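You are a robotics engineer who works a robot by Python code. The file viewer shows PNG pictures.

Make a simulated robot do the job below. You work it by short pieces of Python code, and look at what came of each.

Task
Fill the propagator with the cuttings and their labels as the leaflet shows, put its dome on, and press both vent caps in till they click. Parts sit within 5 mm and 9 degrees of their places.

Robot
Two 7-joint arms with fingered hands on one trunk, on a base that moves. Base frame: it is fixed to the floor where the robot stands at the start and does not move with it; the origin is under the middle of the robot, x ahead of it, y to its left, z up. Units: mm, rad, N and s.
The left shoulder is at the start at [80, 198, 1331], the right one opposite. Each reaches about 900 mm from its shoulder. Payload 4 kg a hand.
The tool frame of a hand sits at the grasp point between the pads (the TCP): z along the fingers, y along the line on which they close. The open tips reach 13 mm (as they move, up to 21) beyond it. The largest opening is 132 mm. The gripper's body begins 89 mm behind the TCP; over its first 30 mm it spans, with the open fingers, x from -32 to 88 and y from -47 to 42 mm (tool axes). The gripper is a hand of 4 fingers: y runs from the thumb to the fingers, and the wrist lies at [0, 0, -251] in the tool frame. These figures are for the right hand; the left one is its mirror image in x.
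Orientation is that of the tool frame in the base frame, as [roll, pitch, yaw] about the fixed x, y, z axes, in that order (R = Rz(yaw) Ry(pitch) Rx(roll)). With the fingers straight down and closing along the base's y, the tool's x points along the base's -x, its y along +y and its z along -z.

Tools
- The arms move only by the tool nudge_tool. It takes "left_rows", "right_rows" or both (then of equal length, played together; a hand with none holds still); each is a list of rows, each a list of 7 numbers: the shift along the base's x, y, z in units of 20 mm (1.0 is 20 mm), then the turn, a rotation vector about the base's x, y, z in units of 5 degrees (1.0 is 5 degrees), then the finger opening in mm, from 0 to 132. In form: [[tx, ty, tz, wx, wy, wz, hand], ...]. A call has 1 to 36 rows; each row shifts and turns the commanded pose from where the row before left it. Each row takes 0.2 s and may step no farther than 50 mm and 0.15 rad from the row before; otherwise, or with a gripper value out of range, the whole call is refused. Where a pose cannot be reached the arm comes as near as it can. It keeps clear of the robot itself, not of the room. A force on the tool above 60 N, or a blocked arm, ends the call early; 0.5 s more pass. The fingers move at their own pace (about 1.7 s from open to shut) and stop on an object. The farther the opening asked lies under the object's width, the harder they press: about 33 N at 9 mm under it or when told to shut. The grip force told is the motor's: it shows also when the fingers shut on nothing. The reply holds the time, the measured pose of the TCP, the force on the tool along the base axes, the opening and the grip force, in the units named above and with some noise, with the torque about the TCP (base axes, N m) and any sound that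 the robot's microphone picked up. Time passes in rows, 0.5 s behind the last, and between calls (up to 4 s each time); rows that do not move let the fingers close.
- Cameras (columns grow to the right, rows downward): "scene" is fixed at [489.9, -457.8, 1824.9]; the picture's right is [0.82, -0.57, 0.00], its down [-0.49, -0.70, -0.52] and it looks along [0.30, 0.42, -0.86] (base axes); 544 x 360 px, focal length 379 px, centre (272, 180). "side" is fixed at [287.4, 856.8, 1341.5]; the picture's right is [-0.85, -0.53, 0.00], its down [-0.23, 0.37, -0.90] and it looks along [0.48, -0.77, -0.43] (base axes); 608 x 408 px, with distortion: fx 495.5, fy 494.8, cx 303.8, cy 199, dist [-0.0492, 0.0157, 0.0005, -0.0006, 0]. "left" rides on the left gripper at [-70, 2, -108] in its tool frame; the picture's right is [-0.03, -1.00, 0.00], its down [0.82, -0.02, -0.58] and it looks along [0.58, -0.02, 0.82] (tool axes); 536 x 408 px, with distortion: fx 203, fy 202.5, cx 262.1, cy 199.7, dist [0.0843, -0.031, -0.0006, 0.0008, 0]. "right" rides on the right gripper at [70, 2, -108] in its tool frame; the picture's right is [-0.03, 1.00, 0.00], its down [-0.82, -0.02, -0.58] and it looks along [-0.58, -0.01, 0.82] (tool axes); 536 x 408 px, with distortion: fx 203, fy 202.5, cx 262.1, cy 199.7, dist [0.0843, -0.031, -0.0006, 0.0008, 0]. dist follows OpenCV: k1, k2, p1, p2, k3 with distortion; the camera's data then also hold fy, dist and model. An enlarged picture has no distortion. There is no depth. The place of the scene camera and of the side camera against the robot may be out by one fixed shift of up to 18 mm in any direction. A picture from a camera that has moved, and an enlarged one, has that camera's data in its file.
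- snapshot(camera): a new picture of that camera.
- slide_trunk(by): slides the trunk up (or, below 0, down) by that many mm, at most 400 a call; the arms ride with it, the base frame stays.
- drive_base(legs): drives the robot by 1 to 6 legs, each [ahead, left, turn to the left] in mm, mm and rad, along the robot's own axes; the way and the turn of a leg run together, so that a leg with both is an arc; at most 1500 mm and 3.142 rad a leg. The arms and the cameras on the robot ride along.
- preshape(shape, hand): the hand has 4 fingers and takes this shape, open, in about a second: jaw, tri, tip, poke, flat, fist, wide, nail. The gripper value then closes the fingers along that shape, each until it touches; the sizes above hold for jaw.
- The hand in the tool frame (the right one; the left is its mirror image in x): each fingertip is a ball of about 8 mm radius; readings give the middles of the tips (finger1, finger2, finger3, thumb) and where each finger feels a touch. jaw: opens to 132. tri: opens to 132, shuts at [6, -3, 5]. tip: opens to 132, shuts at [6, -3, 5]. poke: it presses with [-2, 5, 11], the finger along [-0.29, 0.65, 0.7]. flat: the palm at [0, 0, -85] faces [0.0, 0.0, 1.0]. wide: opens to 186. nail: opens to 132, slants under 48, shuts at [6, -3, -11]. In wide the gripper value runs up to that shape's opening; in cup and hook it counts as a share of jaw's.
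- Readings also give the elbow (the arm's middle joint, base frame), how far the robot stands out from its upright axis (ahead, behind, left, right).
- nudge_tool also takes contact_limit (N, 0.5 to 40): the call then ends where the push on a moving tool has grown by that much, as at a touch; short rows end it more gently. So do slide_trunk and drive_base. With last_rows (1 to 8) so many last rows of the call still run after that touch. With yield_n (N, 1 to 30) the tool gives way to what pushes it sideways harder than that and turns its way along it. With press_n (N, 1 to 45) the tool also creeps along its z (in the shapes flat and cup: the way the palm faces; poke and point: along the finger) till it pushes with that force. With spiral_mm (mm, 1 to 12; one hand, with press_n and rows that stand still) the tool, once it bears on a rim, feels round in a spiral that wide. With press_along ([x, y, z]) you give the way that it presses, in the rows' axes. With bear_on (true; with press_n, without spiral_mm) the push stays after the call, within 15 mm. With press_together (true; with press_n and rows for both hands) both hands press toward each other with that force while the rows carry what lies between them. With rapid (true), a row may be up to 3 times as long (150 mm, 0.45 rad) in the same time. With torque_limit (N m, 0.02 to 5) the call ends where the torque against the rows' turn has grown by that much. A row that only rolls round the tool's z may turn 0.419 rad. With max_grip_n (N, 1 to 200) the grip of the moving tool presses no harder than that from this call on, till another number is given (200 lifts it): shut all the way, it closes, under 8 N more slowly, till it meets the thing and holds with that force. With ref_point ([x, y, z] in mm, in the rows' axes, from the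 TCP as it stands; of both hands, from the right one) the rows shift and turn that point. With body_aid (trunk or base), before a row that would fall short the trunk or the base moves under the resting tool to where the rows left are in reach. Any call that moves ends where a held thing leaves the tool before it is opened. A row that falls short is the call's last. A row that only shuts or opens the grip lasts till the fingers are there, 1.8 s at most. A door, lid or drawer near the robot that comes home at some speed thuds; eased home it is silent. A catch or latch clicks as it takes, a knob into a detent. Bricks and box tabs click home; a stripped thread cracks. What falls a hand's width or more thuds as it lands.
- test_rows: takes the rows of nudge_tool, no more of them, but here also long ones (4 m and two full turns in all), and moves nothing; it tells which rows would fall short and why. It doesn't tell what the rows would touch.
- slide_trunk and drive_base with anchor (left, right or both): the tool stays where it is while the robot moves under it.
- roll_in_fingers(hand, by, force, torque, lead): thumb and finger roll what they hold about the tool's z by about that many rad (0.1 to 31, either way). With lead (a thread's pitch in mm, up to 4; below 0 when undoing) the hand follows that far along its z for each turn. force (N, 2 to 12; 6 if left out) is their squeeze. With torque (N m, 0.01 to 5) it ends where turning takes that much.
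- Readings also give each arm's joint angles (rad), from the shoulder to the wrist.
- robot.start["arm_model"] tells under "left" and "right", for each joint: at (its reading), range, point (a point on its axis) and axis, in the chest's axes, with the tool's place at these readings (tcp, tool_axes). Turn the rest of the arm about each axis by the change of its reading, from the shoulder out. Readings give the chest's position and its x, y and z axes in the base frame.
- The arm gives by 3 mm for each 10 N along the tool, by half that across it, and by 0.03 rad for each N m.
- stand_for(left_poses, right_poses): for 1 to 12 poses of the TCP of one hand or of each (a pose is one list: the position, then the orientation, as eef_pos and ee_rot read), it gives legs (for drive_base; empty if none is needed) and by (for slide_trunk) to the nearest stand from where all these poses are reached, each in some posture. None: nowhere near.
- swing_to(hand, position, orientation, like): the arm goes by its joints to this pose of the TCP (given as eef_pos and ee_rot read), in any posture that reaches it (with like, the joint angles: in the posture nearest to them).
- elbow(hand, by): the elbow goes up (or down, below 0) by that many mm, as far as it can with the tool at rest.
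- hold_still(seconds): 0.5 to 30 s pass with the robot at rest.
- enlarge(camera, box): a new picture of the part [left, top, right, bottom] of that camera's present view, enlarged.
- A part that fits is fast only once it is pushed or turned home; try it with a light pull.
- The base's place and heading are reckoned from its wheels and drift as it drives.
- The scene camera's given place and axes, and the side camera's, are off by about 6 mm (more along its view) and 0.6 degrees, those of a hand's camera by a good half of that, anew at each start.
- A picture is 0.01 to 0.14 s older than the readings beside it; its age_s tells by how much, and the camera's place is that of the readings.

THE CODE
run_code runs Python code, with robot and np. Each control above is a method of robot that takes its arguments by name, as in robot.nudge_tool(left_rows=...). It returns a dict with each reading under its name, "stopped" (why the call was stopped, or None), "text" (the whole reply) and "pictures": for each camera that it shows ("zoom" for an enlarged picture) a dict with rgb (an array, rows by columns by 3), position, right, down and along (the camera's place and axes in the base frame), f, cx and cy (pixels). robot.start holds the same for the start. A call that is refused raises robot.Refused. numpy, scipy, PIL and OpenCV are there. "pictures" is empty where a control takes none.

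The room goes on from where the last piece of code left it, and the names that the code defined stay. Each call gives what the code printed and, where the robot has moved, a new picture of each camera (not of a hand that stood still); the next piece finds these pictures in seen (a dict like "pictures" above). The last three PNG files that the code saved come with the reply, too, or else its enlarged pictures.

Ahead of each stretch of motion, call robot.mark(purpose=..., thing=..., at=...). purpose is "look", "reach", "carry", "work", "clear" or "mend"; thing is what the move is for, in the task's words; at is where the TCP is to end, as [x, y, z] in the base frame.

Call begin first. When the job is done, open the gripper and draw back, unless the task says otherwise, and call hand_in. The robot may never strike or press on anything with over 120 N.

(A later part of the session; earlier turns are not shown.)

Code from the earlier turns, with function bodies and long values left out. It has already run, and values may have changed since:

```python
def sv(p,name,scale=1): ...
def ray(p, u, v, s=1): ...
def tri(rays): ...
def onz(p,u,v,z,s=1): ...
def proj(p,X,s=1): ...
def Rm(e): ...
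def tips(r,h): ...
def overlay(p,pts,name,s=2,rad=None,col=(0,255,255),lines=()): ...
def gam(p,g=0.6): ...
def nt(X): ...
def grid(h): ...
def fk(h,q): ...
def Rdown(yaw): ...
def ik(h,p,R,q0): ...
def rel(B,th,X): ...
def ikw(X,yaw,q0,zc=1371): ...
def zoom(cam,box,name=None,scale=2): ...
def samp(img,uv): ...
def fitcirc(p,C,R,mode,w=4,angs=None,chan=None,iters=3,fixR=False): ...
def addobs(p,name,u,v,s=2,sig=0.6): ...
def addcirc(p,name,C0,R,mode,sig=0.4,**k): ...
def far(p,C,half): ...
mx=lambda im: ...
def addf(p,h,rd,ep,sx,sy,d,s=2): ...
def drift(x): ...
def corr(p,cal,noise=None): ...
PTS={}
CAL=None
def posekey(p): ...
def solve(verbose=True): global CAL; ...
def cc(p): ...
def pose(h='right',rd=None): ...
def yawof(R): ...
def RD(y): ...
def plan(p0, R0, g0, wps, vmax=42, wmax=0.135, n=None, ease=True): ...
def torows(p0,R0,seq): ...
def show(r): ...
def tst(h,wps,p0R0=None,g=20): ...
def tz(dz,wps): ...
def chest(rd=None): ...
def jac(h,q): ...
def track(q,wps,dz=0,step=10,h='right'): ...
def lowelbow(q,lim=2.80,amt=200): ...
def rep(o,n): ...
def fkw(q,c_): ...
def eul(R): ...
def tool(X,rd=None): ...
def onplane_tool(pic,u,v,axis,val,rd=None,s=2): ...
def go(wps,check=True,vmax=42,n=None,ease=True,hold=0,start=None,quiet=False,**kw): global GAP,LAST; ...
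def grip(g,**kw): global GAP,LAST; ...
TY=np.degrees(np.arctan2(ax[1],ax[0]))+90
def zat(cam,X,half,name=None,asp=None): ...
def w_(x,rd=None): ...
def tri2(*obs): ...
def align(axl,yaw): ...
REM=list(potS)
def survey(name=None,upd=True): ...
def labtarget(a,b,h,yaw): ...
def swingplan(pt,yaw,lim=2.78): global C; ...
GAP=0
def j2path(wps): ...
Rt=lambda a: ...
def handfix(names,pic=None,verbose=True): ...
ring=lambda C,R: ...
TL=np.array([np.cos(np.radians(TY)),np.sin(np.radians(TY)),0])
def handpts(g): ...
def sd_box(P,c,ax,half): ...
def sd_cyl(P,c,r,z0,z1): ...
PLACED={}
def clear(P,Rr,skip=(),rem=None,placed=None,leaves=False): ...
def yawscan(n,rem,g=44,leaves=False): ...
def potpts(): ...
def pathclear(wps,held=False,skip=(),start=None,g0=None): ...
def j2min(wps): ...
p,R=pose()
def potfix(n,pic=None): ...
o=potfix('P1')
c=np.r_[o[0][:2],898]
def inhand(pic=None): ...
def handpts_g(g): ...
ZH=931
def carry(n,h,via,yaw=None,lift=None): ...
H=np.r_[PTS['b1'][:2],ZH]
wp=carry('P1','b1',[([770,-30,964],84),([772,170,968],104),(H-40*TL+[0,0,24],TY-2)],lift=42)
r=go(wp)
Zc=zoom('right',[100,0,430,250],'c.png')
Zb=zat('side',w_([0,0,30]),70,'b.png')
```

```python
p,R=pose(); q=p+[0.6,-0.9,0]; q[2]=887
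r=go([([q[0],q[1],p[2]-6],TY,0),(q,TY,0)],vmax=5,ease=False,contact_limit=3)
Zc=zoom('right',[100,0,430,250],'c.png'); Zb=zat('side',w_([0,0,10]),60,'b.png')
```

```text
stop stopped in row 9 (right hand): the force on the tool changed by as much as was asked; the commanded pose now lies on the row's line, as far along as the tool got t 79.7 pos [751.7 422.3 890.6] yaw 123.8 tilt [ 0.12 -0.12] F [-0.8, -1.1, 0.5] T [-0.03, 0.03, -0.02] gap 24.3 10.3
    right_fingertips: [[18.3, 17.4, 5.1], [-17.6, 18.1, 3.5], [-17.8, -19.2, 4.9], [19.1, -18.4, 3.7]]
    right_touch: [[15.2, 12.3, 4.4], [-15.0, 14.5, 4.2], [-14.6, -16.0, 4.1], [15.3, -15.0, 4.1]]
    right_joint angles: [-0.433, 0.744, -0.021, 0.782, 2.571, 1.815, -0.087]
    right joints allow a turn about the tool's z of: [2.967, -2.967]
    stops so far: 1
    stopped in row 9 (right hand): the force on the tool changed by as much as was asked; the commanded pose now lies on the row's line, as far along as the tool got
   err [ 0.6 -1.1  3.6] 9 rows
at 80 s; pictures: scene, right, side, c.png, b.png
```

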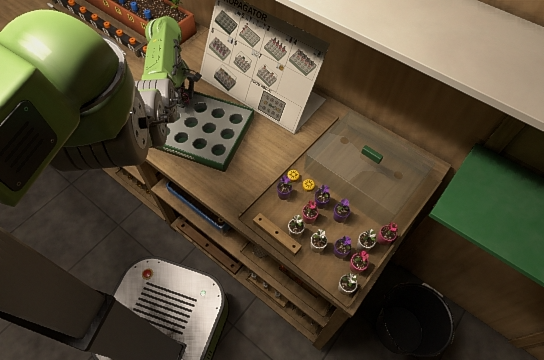

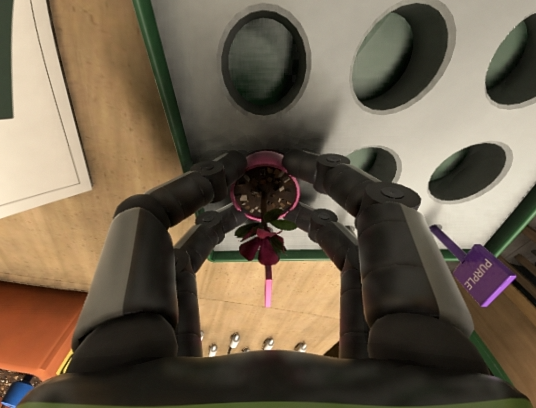

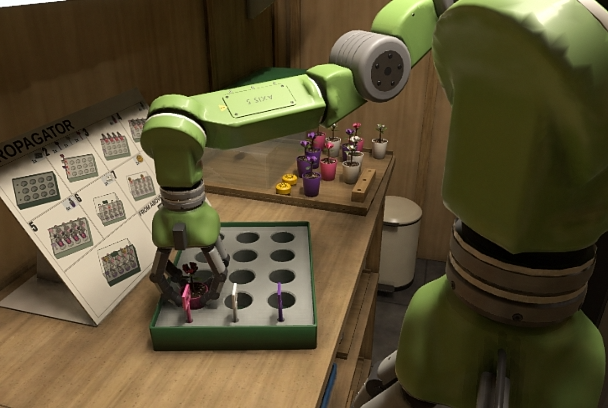

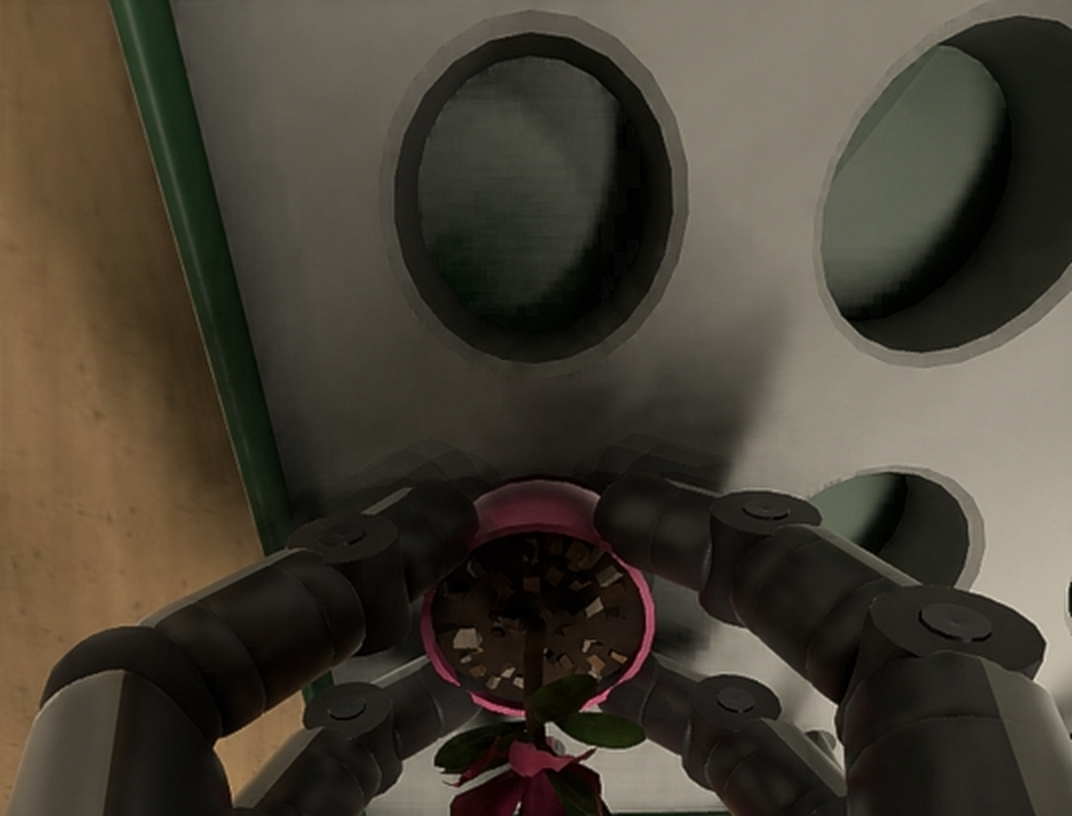

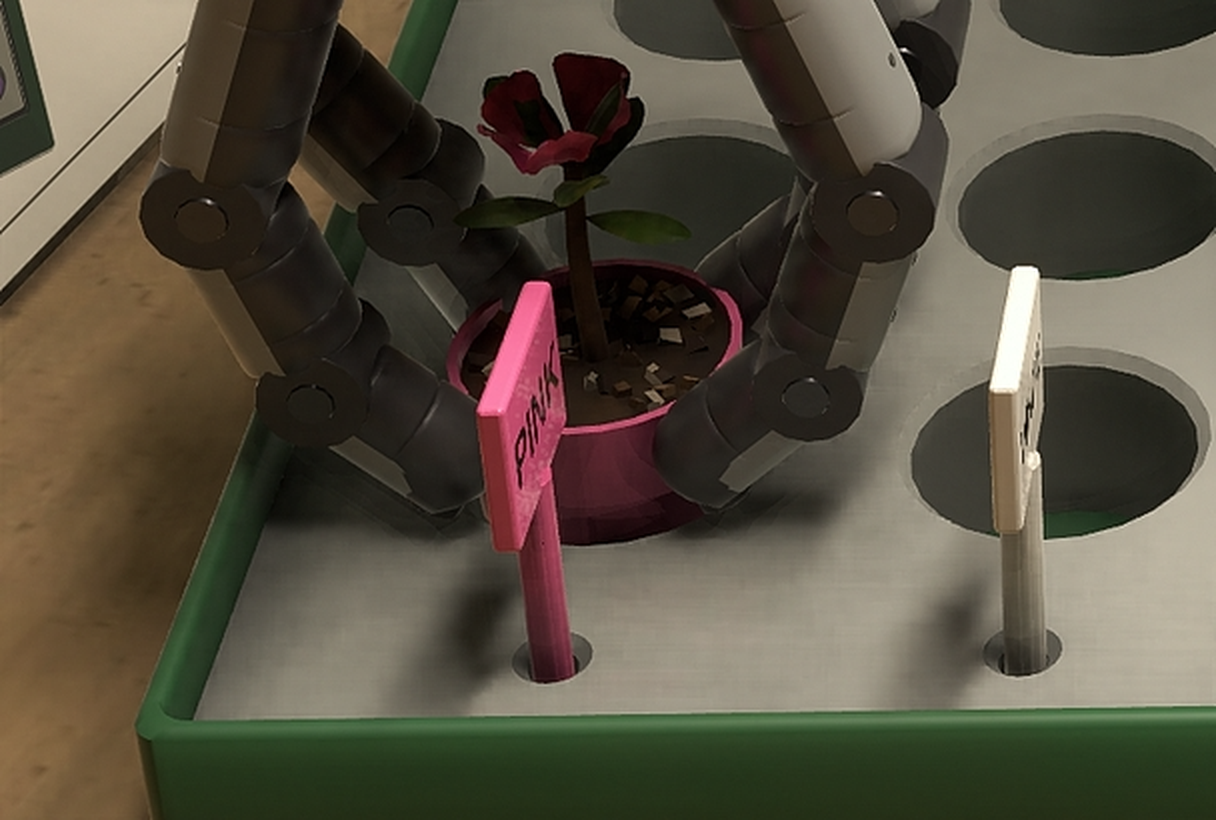

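```python
def chan_for(n):
    if n[0]=='P': return lambda im: np.sqrt(np.maximum(im[...,0]-im[...,1],0))
    if n[0]=='V': return lambda im: np.sqrt(np.maximum(im[...,2]-im[...,1],0))
    return mx
def potfix(n,pic=None):
    pic=pic or zoom('right',[190,80,340,200]); q=corr(pic,CAL)
    o=fitcirc(q,PTS[n],20.7,'ridge',chan=mx,w=4)
    print('potfix',n,(o[0]-PTS[n])[:2],'R %.2f'%o[1],'inl %.2f'%o[2],o[3],'tool',tool(o[0])[0]); return o
def release_and_reach(h,n,yaw,g=44,via=None,zt=984,grel=38):
    survey()
    robot.mark(purpose='clear',thing=THING,at=(pose()[0]+[0,0,70]).tolist())
    grip(grel); PLACED[h]=True
    p,R=pose(); c=PTS[n]; y0=yawof(R); Y=lambda f: y0+(yaw-y0)*f
    d=np.r_[c[:2]-p[:2],0]; L=np.linalg.norm(d); d/=L
    mid=p+d*L*0.55; rr_=mid[:2]-[485,-68]; mid[:2]=[485,-68]+rr_*max(1,345/np.linalg.norm(rr_))
    wp=[([p[0],p[1],p[2]+52],y0,grel),([*(p+d*28)[:2],zt-8],Y(0.04),grel),([*mid[:2],zt+2],Y(0.58),g),([*(c-d*35)[:2],zt-3],Y(0.98),g),([c[0],c[1],968],yaw,g)]
    a=pathclear(wp,skip=(h,'rim')); b=j2min(wp); print(a,b)
    assert a[0][0]>1 and a[1]>10 and b[0]>-0.67 and b[1]<2.9 and 'every' in b[2]
    robot.mark(purpose='reach',thing={'P':'pink','W':'white','V':'purple'}[n[0]]+' cutting',at=[c[0],c[1],898])
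    r=go(wp); assert not r['stopped']
    return potfix(n)
def pick(n,o,yaw,g=44,off=(0,0),slow=False):
    global THING
    THING={'P':'pink','W':'white','V':'purple'}[n[0]]+' cutting'
    c=np.r_[o[0][:2]+off,897.7]; assert o[2]>0.65 and np.linalg.norm(c[:2]-PTS[n][:2])<4.5 and abs(o[1]-20.7)<0.8
    r=go([(c+[0,0,35],yaw,g),(c+[0,0,12],yaw,g),(c,yaw,g)],vmax=12 if slow else 20)
    assert abs(r['right_contact_force'][2])<3 and 'right_touch' not in r['text']
    r=grip(0,max_grip_n=10)
    assert 21<r['right_finger_gap']<31 and '-,' not in r['text'].split('right_touch:')[1].split('\n')[0].replace('[-','[').replace(', -1','')
    REM.remove(n)
THING='pink cutting'
o=release_and_reach('b1','P2',20)
Za=zoom('scene',[128,70,263,175],'a.png'); Zc=zoom('right',[120,30,420,260],'c.png')
```

```text
survey {'V1': (0.1, 0.87), 'V2': (0.1, 0.98), 'V3': (0.5, 0.98), 'P2': (0.1, 0.98), 'W1': (0.1, 1.0), 'W2': (0.1, 0.94), 'V4': (0.3, 0.85), 'W3': (0.1, 0.98), 'P3': (0.3, 0.95), 'P4': (0.1, 0.98), 'W4': (0.1, 1.0)}
stop None t 81.6 pos [750.7 422.3 892.9] yaw 123.8 tilt [ 0.12 -0.12] F [-0.1, -0.4, -0.1] T [-0.01, 0.01, -0.02] gap 37.4 0.1
    right_mean force: [0.05, 0.08, 0.08]
    right_fingertips: [[18.4, 26.5, 4.8], [-18.5, 27.4, 5.4], [-18.3, -26.8, 4.6], [18.8, -26.5, 4.8]]
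    right_joint angles: [-0.433, 0.737, -0.017, 0.789, 2.567, 1.822, -0.093]
    right joints allow a turn about the tool's z of: [2.967, -2.967]
    stops so far: 1
((12.2, 'lm', [751.0, 422.0, 903.0]), 71) (-0.27, 0.35, 'every row is in reach')
stop None t 86.6 pos [ 841.4 -143.3  967.2] yaw 20.4 tilt [ 0.33 -0.22] F [0.8, -0.5, -0.3] T [-0.03, 0.02, -0.02] gap 42.6 0.1
    right_fingertips: [[17.6, 29.5, 5.1], [-17.7, 28.7, 5.2], [-18.1, -28.7, 4.7], [18.9, -29.9, 6.3]]
    right_joint angles: [0.855, -0.134, 0.51, 1.651, 1.972, 2.721, -0.169]
    right joints allow a turn about the tool's z of: [3.142, -3.142]
    stops so far: 1
   err [-0.09  0.6  -0.8 ] 18 rows
potfix P2 [-0.34 -0.35] R 20.64 inl 1.00 52 tool [ 0.85 -0.41 70.88]
at 87 s; pictures: scene, right, side, a.png, c.png
```

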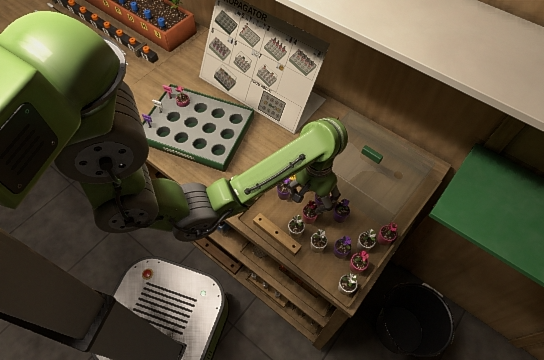

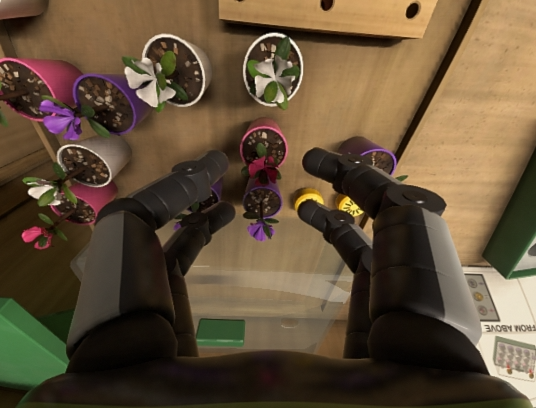

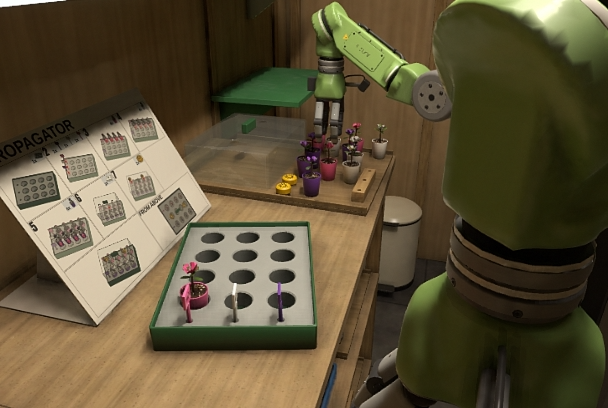

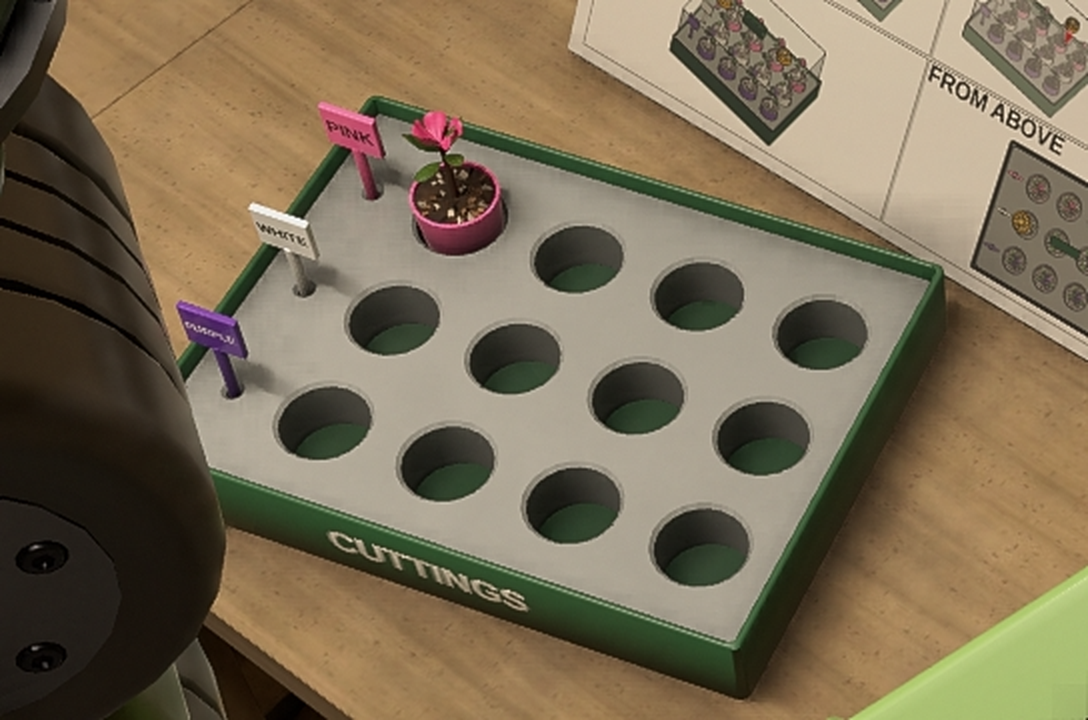

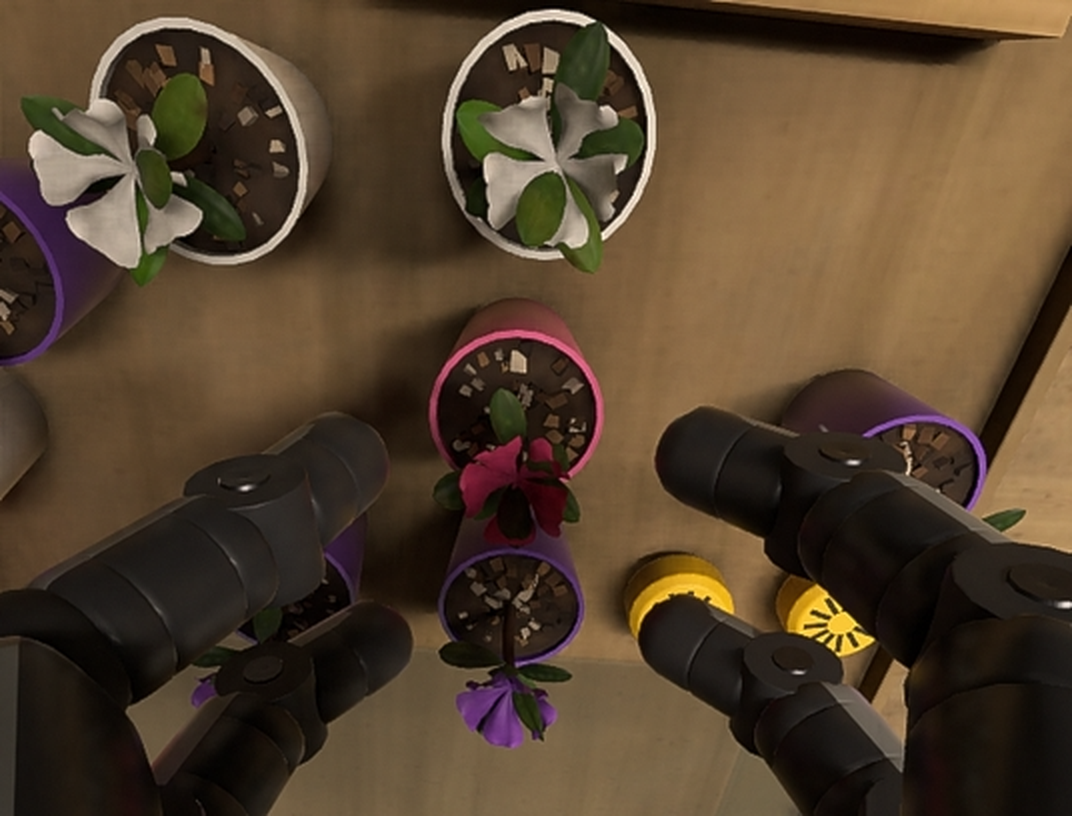

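```python
def carry_to(h,lift=1003,via=None,yaw=None,minc=3):
    yaw=TY if yaw is None else yaw
    p,R=pose(); y0=yawof(R); H=np.r_[PTS[h][:2],ZH]; Y=lambda f: y0+(yaw-y0)*f
    E=np.r_[(PTS[h[0]+'4']-75*TL)[:2],0]     # just right of the tray, on this row's line
    if via is None:
        d=E-p; d[2]=0; L=np.linalg.norm(d); d/=L
        via=[([p[0],p[1],lift-32],y0),([*(p+d*14)[:2],lift],Y(0.04))]
        if p[1]<-60: 
            m=p+d*((-10-p[1])/d[1]); rr_=m[:2]-[485,-68]; m[:2]=[485,-68]+rr_*max(1,330/np.linalg.norm(rr_)); via.append(([m[0],m[1],lift],Y(min(0.85,(-10-p[1])/(H[1]-p[1])*1.2))))
        if h[1]!='4': via.append(([E[0],E[1],min(lift,972)],Y(0.9)))
    wp=[(v,y,0) for v,y in via]+[(H-34*TL+[0,0,24],Y(0.995),0),(H,yaw,0)]
    a=pathclear(wp,held=True); b=j2min(wp); print(a,b)
    assert a[0][0]>minc and a[1]>10 and b[0]>-0.67 and b[1]<2.9 and 'every' in b[2]
    robot.mark(purpose='carry',thing=THING,at=[*PTS[h][:2],891])
    r=go(wp); assert not r['stopped']
def seat(h,yaw=None):
    yaw=TY if yaw is None else yaw
    free=[k+str(i) for k in 'bmf' for i in range(1,5) if k+str(i) not in PLACED and k+str(i)!=h and np.linalg.norm(PTS[k+str(i)]-PTS[h])<100]
    Zc=zoom('right',[100,0,430,250],'c.png'); D=handfix(free,Zc)
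    d=np.median(D,0) if len(D) else np.array([.5,.5,0]); assert np.linalg.norm(d)<4.5
    p,R=pose(); q=PTS[h]+d-R@np.array([-1.0,0,0]); q[2]=887; print('corr',(q-p)[:2])
    r=go([([q[0],q[1],p[2]-6],yaw,0),(q,yaw,0)],vmax=5,ease=False,contact_limit=3)
    z=pose()[0][2]; print('seat z',z); assert z<894.5
pick('P2',o,20)
carry_to('b2'); seat('b2')
Zb=zat('side',w_([0,0,10]),60,'b.png')
```

```text
stop None t 88.3 pos [ 842.8 -144.9  899.2] yaw 19.9 tilt [0.08 0.12] F [0.2, -0.6, -0.3] T [0.02, 0.0, -0.01] gap 42.6 0.1
    right_fingertips: [[17.6, 29.5, 5.1], [-17.7, 28.7, 5.2], [-18.1, -28.7, 4.7], [18.9, -29.9, 6.3]]
    right_joint angles: [0.86, -0.042, 0.239, 1.651, 2.276, 2.344, 0.133]
    right joints allow a turn about the tool's z of: [2.793, -3.142]
    stops so far: 1
   err [ 1.65 -0.65  1.5 ] 6 rows
stop None t 89.6 pos [ 842.9 -144.9  899.4] yaw 19.9 tilt [0.08 0.12] F [0.3, 0.3, 0.2] T [-0.01, 0.03, 0.01] gap 22.8 7.3
    right_mean force: [-0.13, 0.06, 0.1]
    right_fingertips: [[18.0, 19.0, 4.1], [-17.8, 21.0, 3.9], [-18.6, -19.2, 4.9], [18.9, -16.8, 4.7]]
    right_touch: [[13.8, 14.9, 4.4], [-14.9, 16.6, 3.8], [-14.8, -15.1, 4.4], [15.2, -12.4, 3.5]]
    right_joint angles: [0.86, -0.042, 0.239, 1.653, 2.276, 2.344, 0.133]
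    right joints allow a turn about the tool's z of: [2.793, -3.142]
    stops so far: 1
((11.3, 'V1', [859.0, -43.0, 1003.0]), 11) (-0.25, 0.75, 'every row is in reach')
stop None t 95.0 pos [787.1 370.7 929.7] yaw 123.9 tilt [-0.08 -0.05] F [0.1, -0.3, 0.1] T [-0.01, 0.02, -0.01] gap 22.6 7.9
    right_fingertips: [[17.7, 17.6, 4.5], [-18.4, 19.6, 4.5], [-18.2, -18.9, 3.7], [19.4, -15.8, 4.8]]
    right_touch: [[14.3, 14.9, 4.3], [-15.6, 16.2, 4.0], [-15.8, -15.3, 4.3], [14.2, -12.6, 3.9]]
    right_joint angles: [-0.325, 0.506, 0.239, 0.949, 2.433, 2.091, -0.339]
    right joints allow a turn about the tool's z of: [3.316, -2.793]
    stops so far: 1
   err [ 0.66  0.69 -1.3 ] 21 rows
   b3 [ 0.27 -0.24] 21.34 1.0 60
   m2 [0.61 0.45] 22.19 0.89 35
   m3 [ 0.03 -0.46] 21.34 1.0 60
corr [ 0.17 -1.75]
stop stopped in row 9 (right hand): the force on the tool changed by as much as was asked; the commanded pose now lies on the row's line, as far along as the tool got t 97.5 pos [786.3 368.7 891.7] yaw 123.9 tilt [-0.17 -0.11] F [1.3, 0.2, -0.2] T [0.01, 0.0, 0.0] gap 21.9 8.5
    right_fingertips: [[17.7, 17.6, 4.5], [-18.4, 19.6, 4.5], [-18.2, -18.9, 3.7], [19.4, -15.8, 4.8]]
    right_touch: [[13.8, 14.4, 4.2], [-14.5, 16.2, 3.9], [-15.0, -15.7, 4.4], [15.5, -12.9, 3.6]]
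    right_joint angles: [-0.323, 0.536, 0.157, 0.897, 2.517, 1.936, -0.257]
    right joints allow a turn about the tool's z of: [3.142, -2.793]
    stops so far: 1
    stopped in row 9 (right hand): the force on the tool changed by as much as was asked; the commanded pose now lies on the row's line, as far along as the tool got
   err [-0.97 -0.25  4.7 ] 9 rows
seat z 891.7
at 97 s; pictures: scene, right, side, c.png, b.png
```

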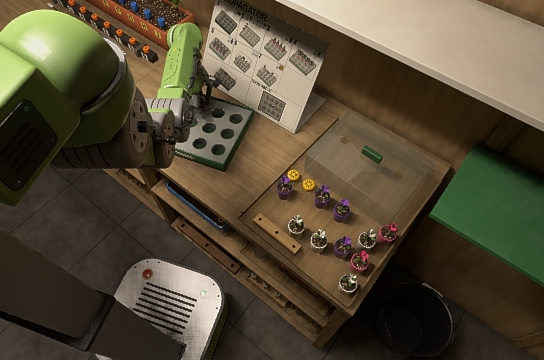

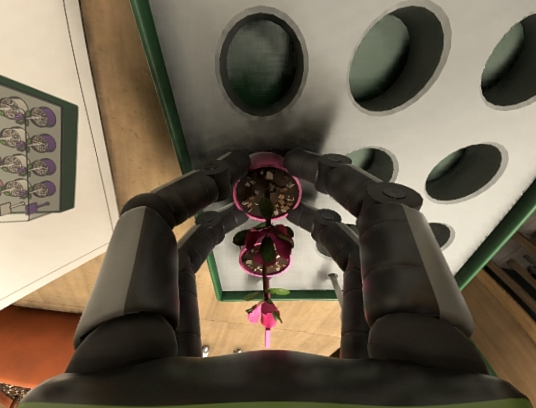

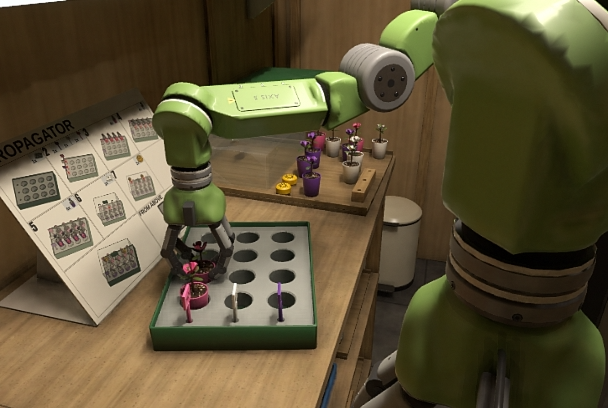

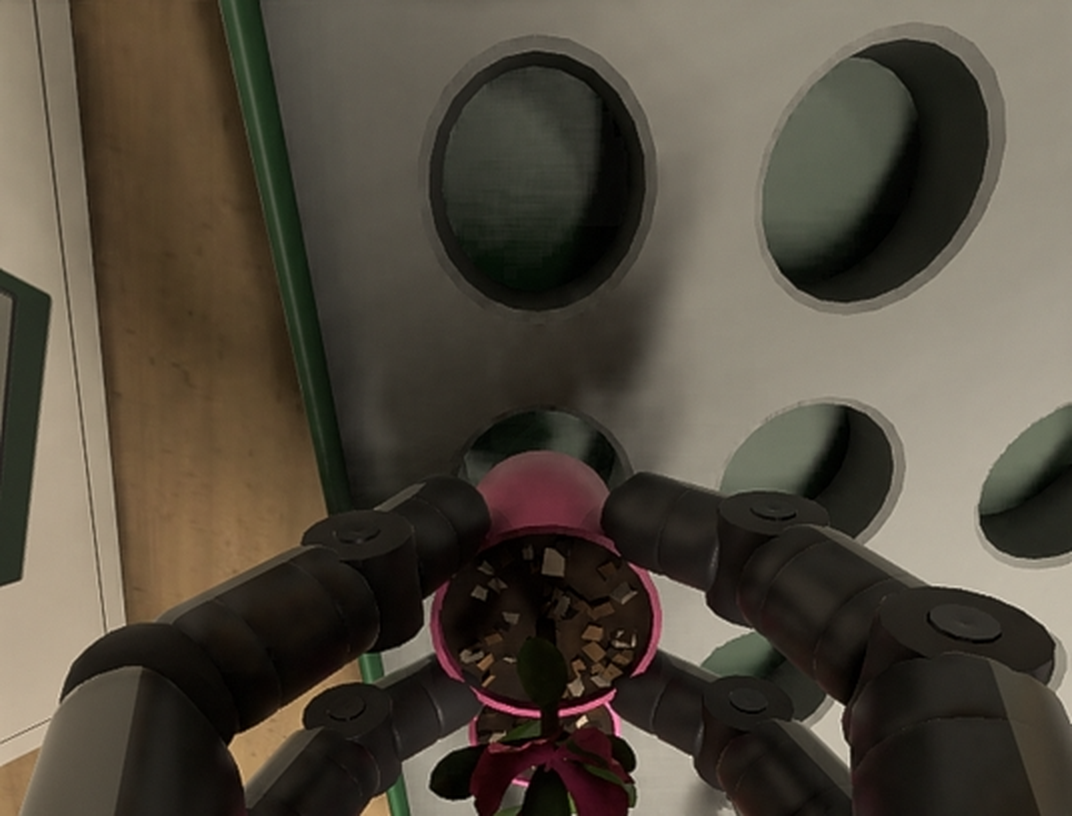

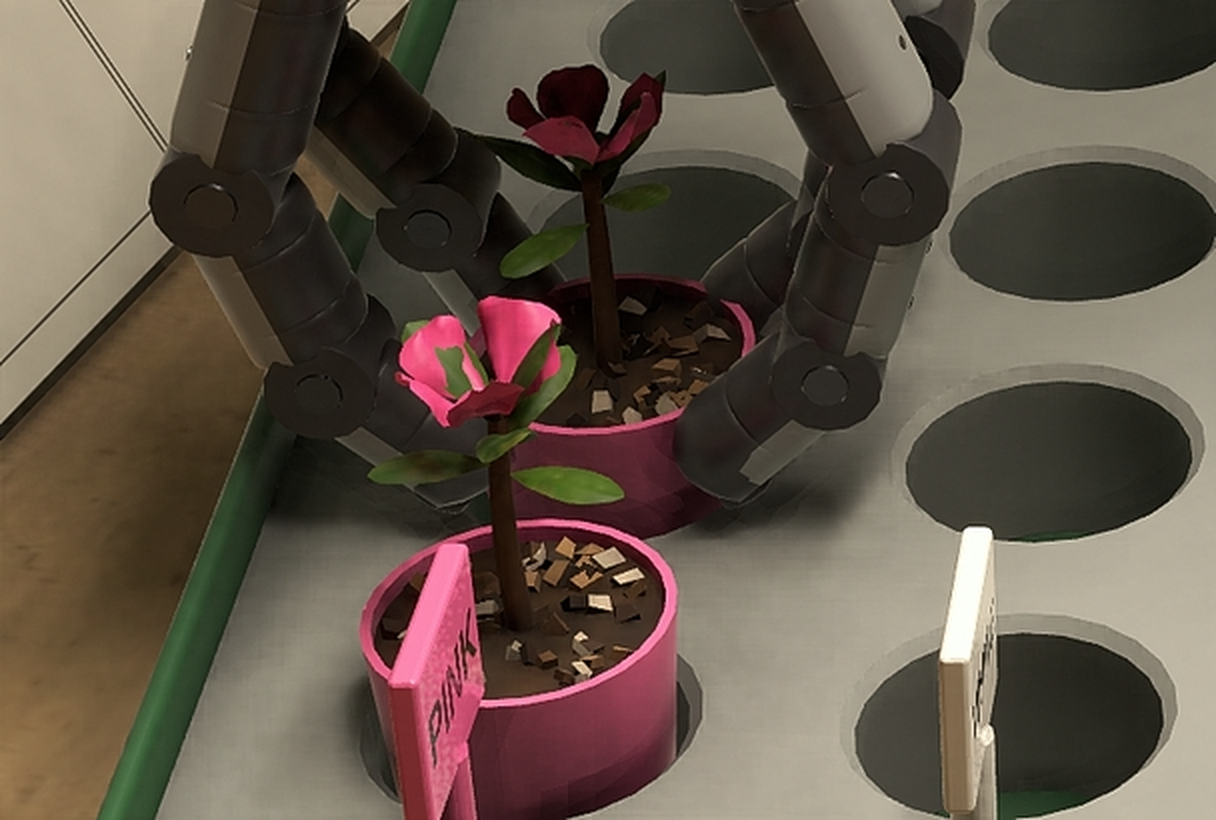

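```python
Za=zoom('scene',[325,210,405,300],'a.png'); Zb=zoom('side',[300,108,400,175],'b.png')
overlay(cc(Za),[np.r_[PTS[k][:2],940] for k in ['V4','W3','W4','P4','P3']],'a.png',rad=13)
overlay(cc(Zb),[np.r_[PTS[k][:2],940] for k in ['V4','W3','W4','P4','P3']],'b.png',rad=13)
for n,rem in [('P4',REM),('P3',[k for k in REM if k!='P4'])]:
  for g in (38,41,44):
    H,Rr=handpts(g); res=[]
    for y in range(-20,160,2):
        res.append((min([clear(np.r_[PTS[n][:2],z]+H@RD(y).T,Rr,skip=(n,),rem=rem) for z in(898,906,915,930)]),y))
    print(n,g,[(round(float(c[0]),1),c[1],y) for c,y in sorted(res,reverse=True)[:5]])
```

```text
P4 38 [(0.8, 'V4', 68), (0.1, 'W4', 70), (-0.2, 'V4', 66), (-0.6, 'W4', 72), (-1.2, 'W4', 74)]
P4 41 [(0.4, 'W4', 68), (-0.2, 'V4', 66), (-0.5, 'W4', 70), (-1.2, 'W4', 72), (-1.3, 'V4', 64)]
P4 44 [(-0.0, 'W4', 68), (-0.2, 'V4', 66), (-1.0, 'W4', 70), (-1.3, 'V4', 64), (-1.8, 'W4', 72)]
P3 38 [(4.3, 'W3', 16), (3.2, 'W3', 18), (3.1, 'dome', 14), (2.2, 'W3', 20), (1.3, 'dome', 12)]
P3 41 [(4.3, 'W3', 16), (3.1, 'W3', 18), (3.0, 'dome', 14), (2.0, 'W3', 20), (1.3, 'dome', 12)]
P3 44 [(4.3, 'W3', 16), (3.1, 'W3', 18), (3.0, 'dome', 14), (1.9, 'W3', 20), (1.2, 'dome', 12)]
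at 97 s; pictures: a.png, b.png
```

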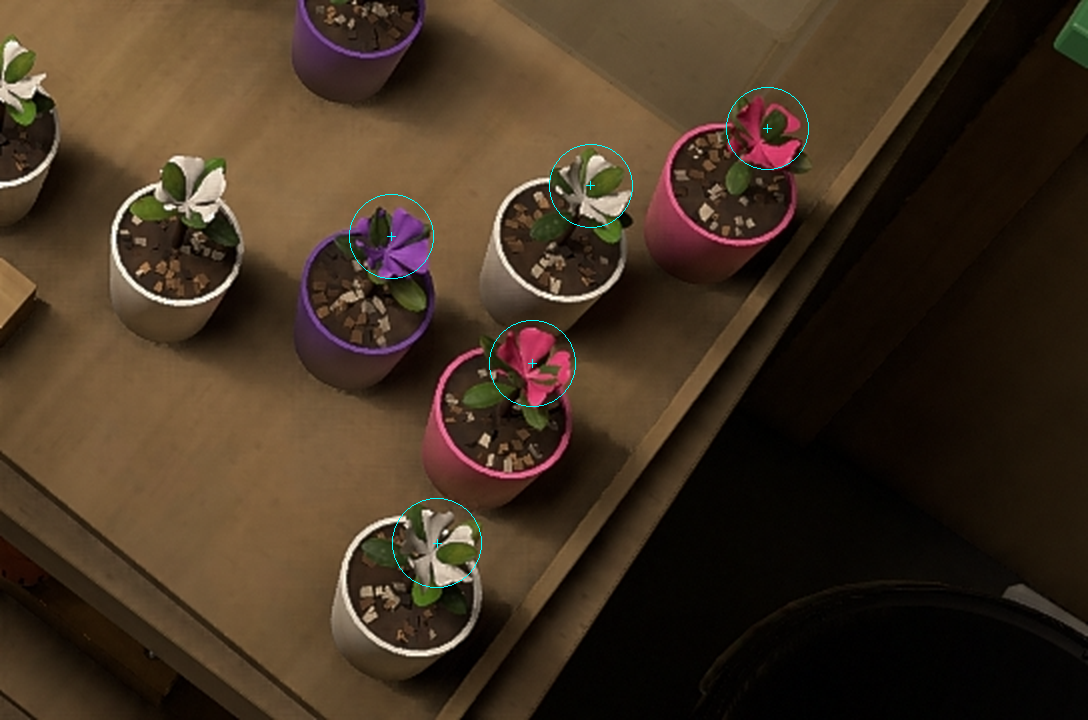

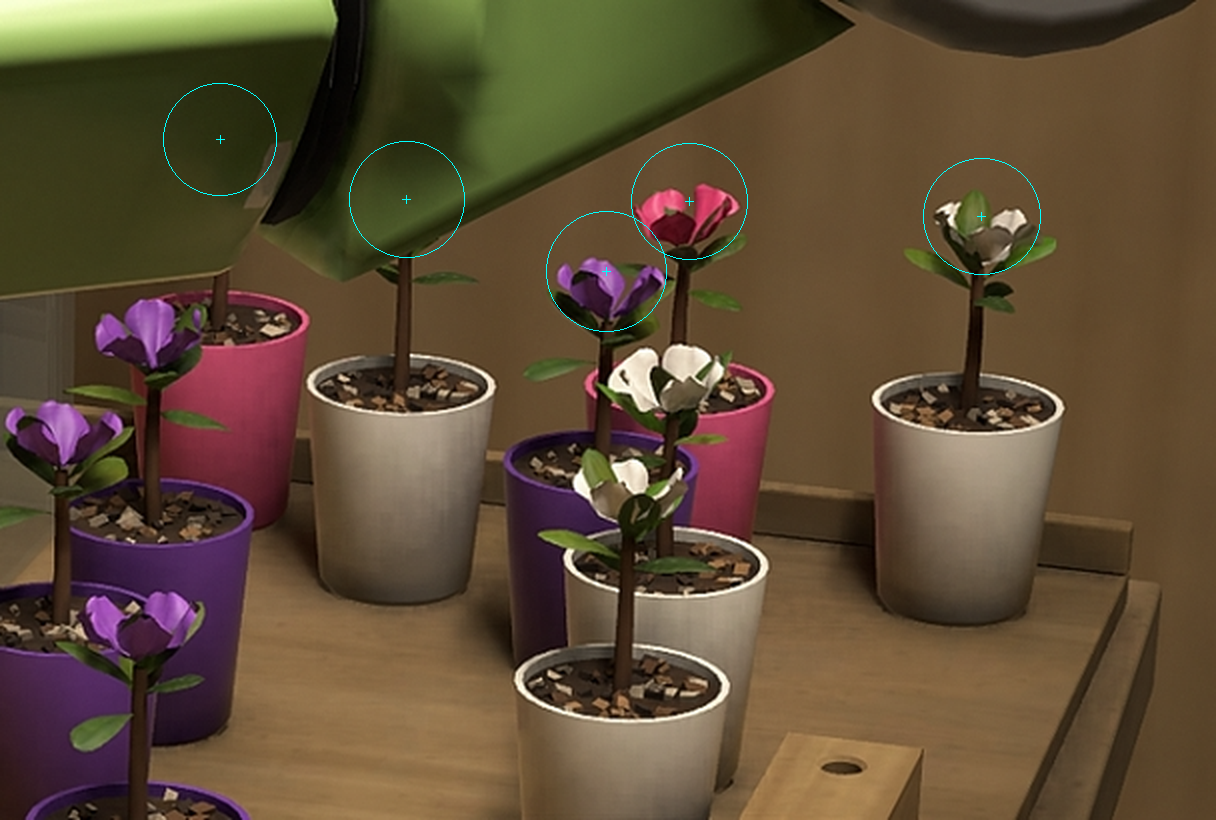

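```python
o=release_and_reach('b2','P4',68,g=41)
Zc=zoom('right',[100,20,440,280],'c.png')
for k in ['V4','W3','W4']:
    oo=fitcirc(corr(Zc,CAL),PTS[k],20.7,'ridge',chan=mx,w=4); print(k,None if oo is None else (oo[0]-PTS[k],oo[1:]))
```

```text
survey {'V1': (0.1, 0.85), 'V2': (0.1, 0.98), 'V3': (0.5, 0.96), 'W1': (0.1, 0.98), 'W2': (0.1, 0.94), 'V4': (0.3, 0.84), 'W3': (0.1, 0.98), 'P3': (0.3, 0.95), 'P4': (0.1, 0.98), 'W4': (0.1, 1.0)}
stop None t 98.9 pos [786.9 367.8 892.3] yaw 123.9 tilt [-0.17 -0.11] F [0.2, -1.1, -0.6] T [0.0, 0.0, -0.01] gap 37.9 0.1
    right_mean force: [0.6, 0.45, 0.12]
    right_fingertips: [[17.9, 26.7, 5.1], [-17.7, 27.2, 5.4], [-17.8, -27.3, 4.7], [17.6, -27.1, 6.0]]
    right_joint angles: [-0.323, 0.534, 0.157, 0.897, 2.517, 1.936, -0.257]
    right joints allow a turn about the tool's z of: [3.142, -2.793]
    stops so far: 1
((15.4, 'V4', [857.0, -316.0, 973.0]), 52) (-0.39, 1.18, 'every row is in reach')
stop None t 103.9 pos [ 857.6 -326.   965.3] yaw 68.0 tilt [ 0.18 -0.26] F [0.0, -0.3, 0.5] T [-0.04, 0.03, 0.01] gap 39.9 0.0
    right_fingertips: [[17.5, 27.6, 4.3], [-18.5, 28.0, 6.4], [-17.2, -27.0, 4.6], [17.5, -28.0, 5.3]]
    right_joint angles: [1.246, 0.068, 0.667, 1.147, 2.232, 2.398, -1.131]
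    right joints allow a turn about the tool's z of: [4.189, -2.094]
    stops so far: 1
   err [ 0.04  0.1  -2.7 ] 20 rows
potfix P4 [ 0.24 -0.8 ] R 20.62 inl 1.00 45 tool [ 0.55 -0.21 68.99]
V4 (array([ 0.28, -0.78,  0.  ]), (np.float64(21.376118237260233), 0.975609756097561, 41))
W3 (array([ 0.11, -0.87,  0.  ]), (np.float64(20.56978094967452), 1.0, 36))
W4 (array([ 0.13, -0.74,  0.  ]), (np.float64(20.636260835898472), 1.0, 52))
at 104 s; pictures: scene, right, side, c.png
```

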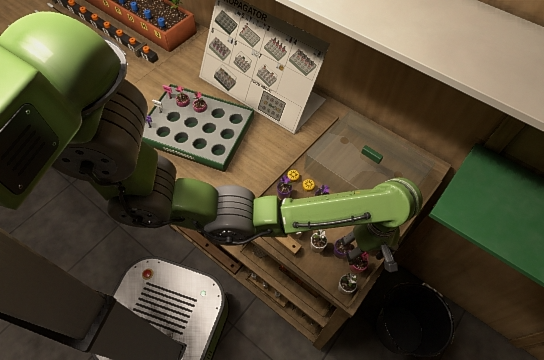

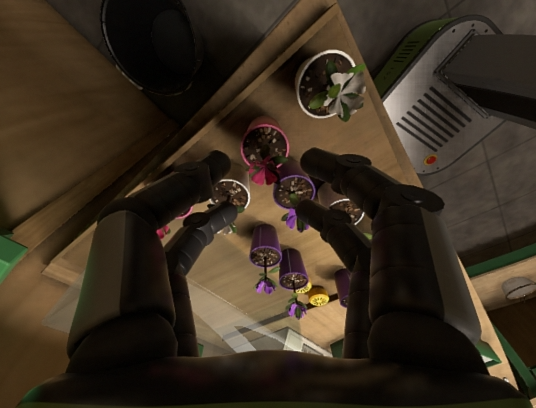

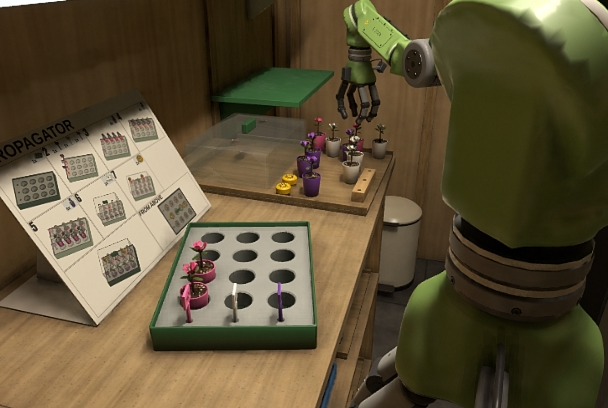

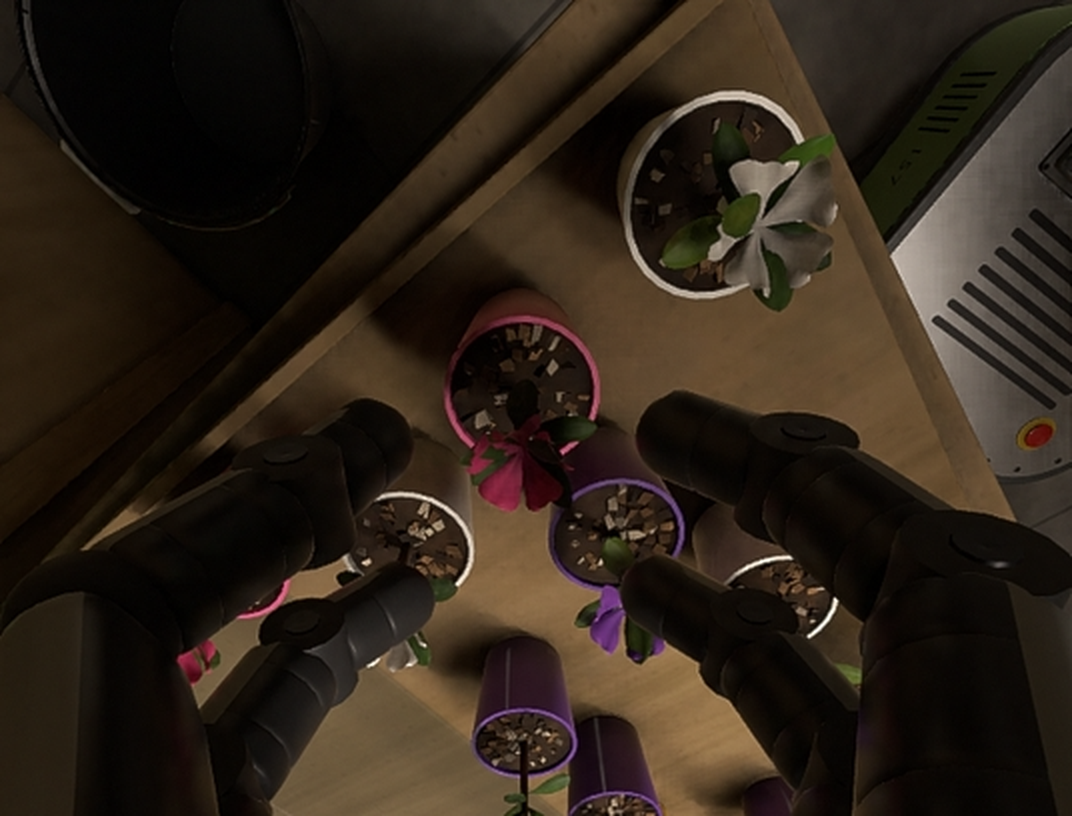

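```python
print(tool([PTS[k]+[.2,-.8,0] for k in ['V4','W3','W4']]))
pick('P4',o,67,g=41,slow=True)
Zc=zoom('right',[60,20,480,330],'a.png')
carry_to('b3',via=None,minc=-1.5) if False else None
p,R=pose()
carry_to('b3',via=[([p[0],p[1],972],67),([p[0]-2,p[1]+14,1004],68),([835,-10,1004],97),([850,180,972],119)],minc=0)
seat('b3'); survey('b.png')
```

```text
[[-48.    28.08  68.69]
 [-50.23 -37.93  69.01]
 [ 46.39  45.92  68.92]]
stop None t 105.9 pos [ 857.1 -326.9  899.1] yaw 67.0 tilt [0.08 0.09] F [0.1, 0.4, 0.3] T [0.03, 0.02, 0.02] gap 39.9 0.1
    right_fingertips: [[17.5, 27.6, 4.3], [-18.5, 28.0, 6.4], [-17.2, -27.0, 4.6], [17.5, -28.0, 5.3]]
    right_joint angles: [1.253, 0.126, 0.475, 1.121, 2.41, 2.128, -0.948]
    right joints allow a turn about the tool's z of: [4.014, -2.094]
    stops so far: 1
   err [-0.7 -0.   1.4] 8 rows
stop None t 107.2 pos [ 857.1 -326.7  898.9] yaw 67.0 tilt [0.08 0.09] F [0.0, 0.0, -0.8] T [-0.02, -0.04, -0.04] gap 22.9 10.3
    right_mean force: [-0.06, 0.15, 0.13]
    right_fingertips: [[18.1, 18.5, 5.0], [-18.4, 17.8, 5.5], [-18.0, -18.6, 5.3], [18.3, -19.6, 5.4]]
    right_touch: [[14.9, 14.8, 4.1], [-14.0, 14.0, 4.4], [-15.0, -15.5, 3.7], [14.9, -16.1, 4.9]]
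    right_joint angles: [1.253, 0.124, 0.475, 1.121, 2.41, 2.128, -0.948]
    right joints allow a turn about the tool's z of: [4.014, -2.094]
    stops so far: 1
((3.8, 'V4', [857.0, -327.0, 910.0]), 29) (-0.4, 1.29, 'every row is in reach')
stop None t 112.4 pos [822.3 317.1 932. ] yaw 123.7 tilt [-0.3   0.28] F [-0.6, 0.4, 0.0] T [0.02, -0.05, -0.02] gap 21.4 10.0
    right_fingertips: [[18.1, 18.0, 5.5], [-18.5, 17.2, 5.3], [-18.0, -18.6, 5.3], [18.3, -19.6, 5.4]]
    right_touch: [[14.6, 13.4, 4.0], [-14.8, 15.0, 4.5], [-14.6, -15.1, 4.1], [14.6, -15.5, 4.9]]
    right_joint angles: [-0.208, 0.386, 0.332, 1.026, 2.393, 2.164, -0.497]
    right joints allow a turn about the tool's z of: [3.491, -2.618]
    stops so far: 1
   err [0.38 0.14 1.  ] 20 rows
   b4 [0.19 0.31] 21.26 1.0 60
   m3 [0.49 0.37] 21.66 0.91 33
   m4 [0.2  0.21] 21.26 1.0 60
corr [ 0.38 -0.66]
stop stopped in row 10 (right hand): the force on the tool changed by as much as was asked; the commanded pose now lies on the row's line, as far along as the tool got t 115.0 pos [820.8 316.6 894.1] yaw 123.7 tilt [ 0.16 -0.17] F [-1.2, -1.3, 0.3] T [-0.03, 0.0, 0.03] gap 22.3 10.6
    right_fingertips: [[18.0, 17.7, 3.8], [-18.5, 17.2, 5.3], [-17.8, -19.2, 4.0], [18.3, -19.6, 5.4]]
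    right_touch: [[14.8, 14.0, 3.6], [-13.7, 14.7, 4.4], [-14.7, -14.6, 4.4], [15.1, -14.8, 4.7]]
    right_joint angles: [-0.211, 0.421, 0.241, 0.974, 2.475, 2.002, -0.401]
    right joints allow a turn about the tool's z of: [3.316, -2.618]
    stops so far: 1
    stopped in row 10 (right hand): the force on the tool changed by as much as was asked; the commanded pose now lies on the row's line, as far along as the tool got
   err [-1.88  0.16  7.1 ] 10 rows
seat z 894.1
survey {'V1': (0.1, 0.83), 'V2': (0.1, 0.98), 'V3': (0.5, 0.96), 'W1': (0.1, 1.0), 'W2': (0.1, 0.96), 'V4': (0.5, 0.93), 'W3': (0.1, 0.96), 'P3': (0.3, 0.95), 'W4': (0.1, 1.0)}
at 115 s; pictures: scene, right, side, a.png, c.png, b.png
```

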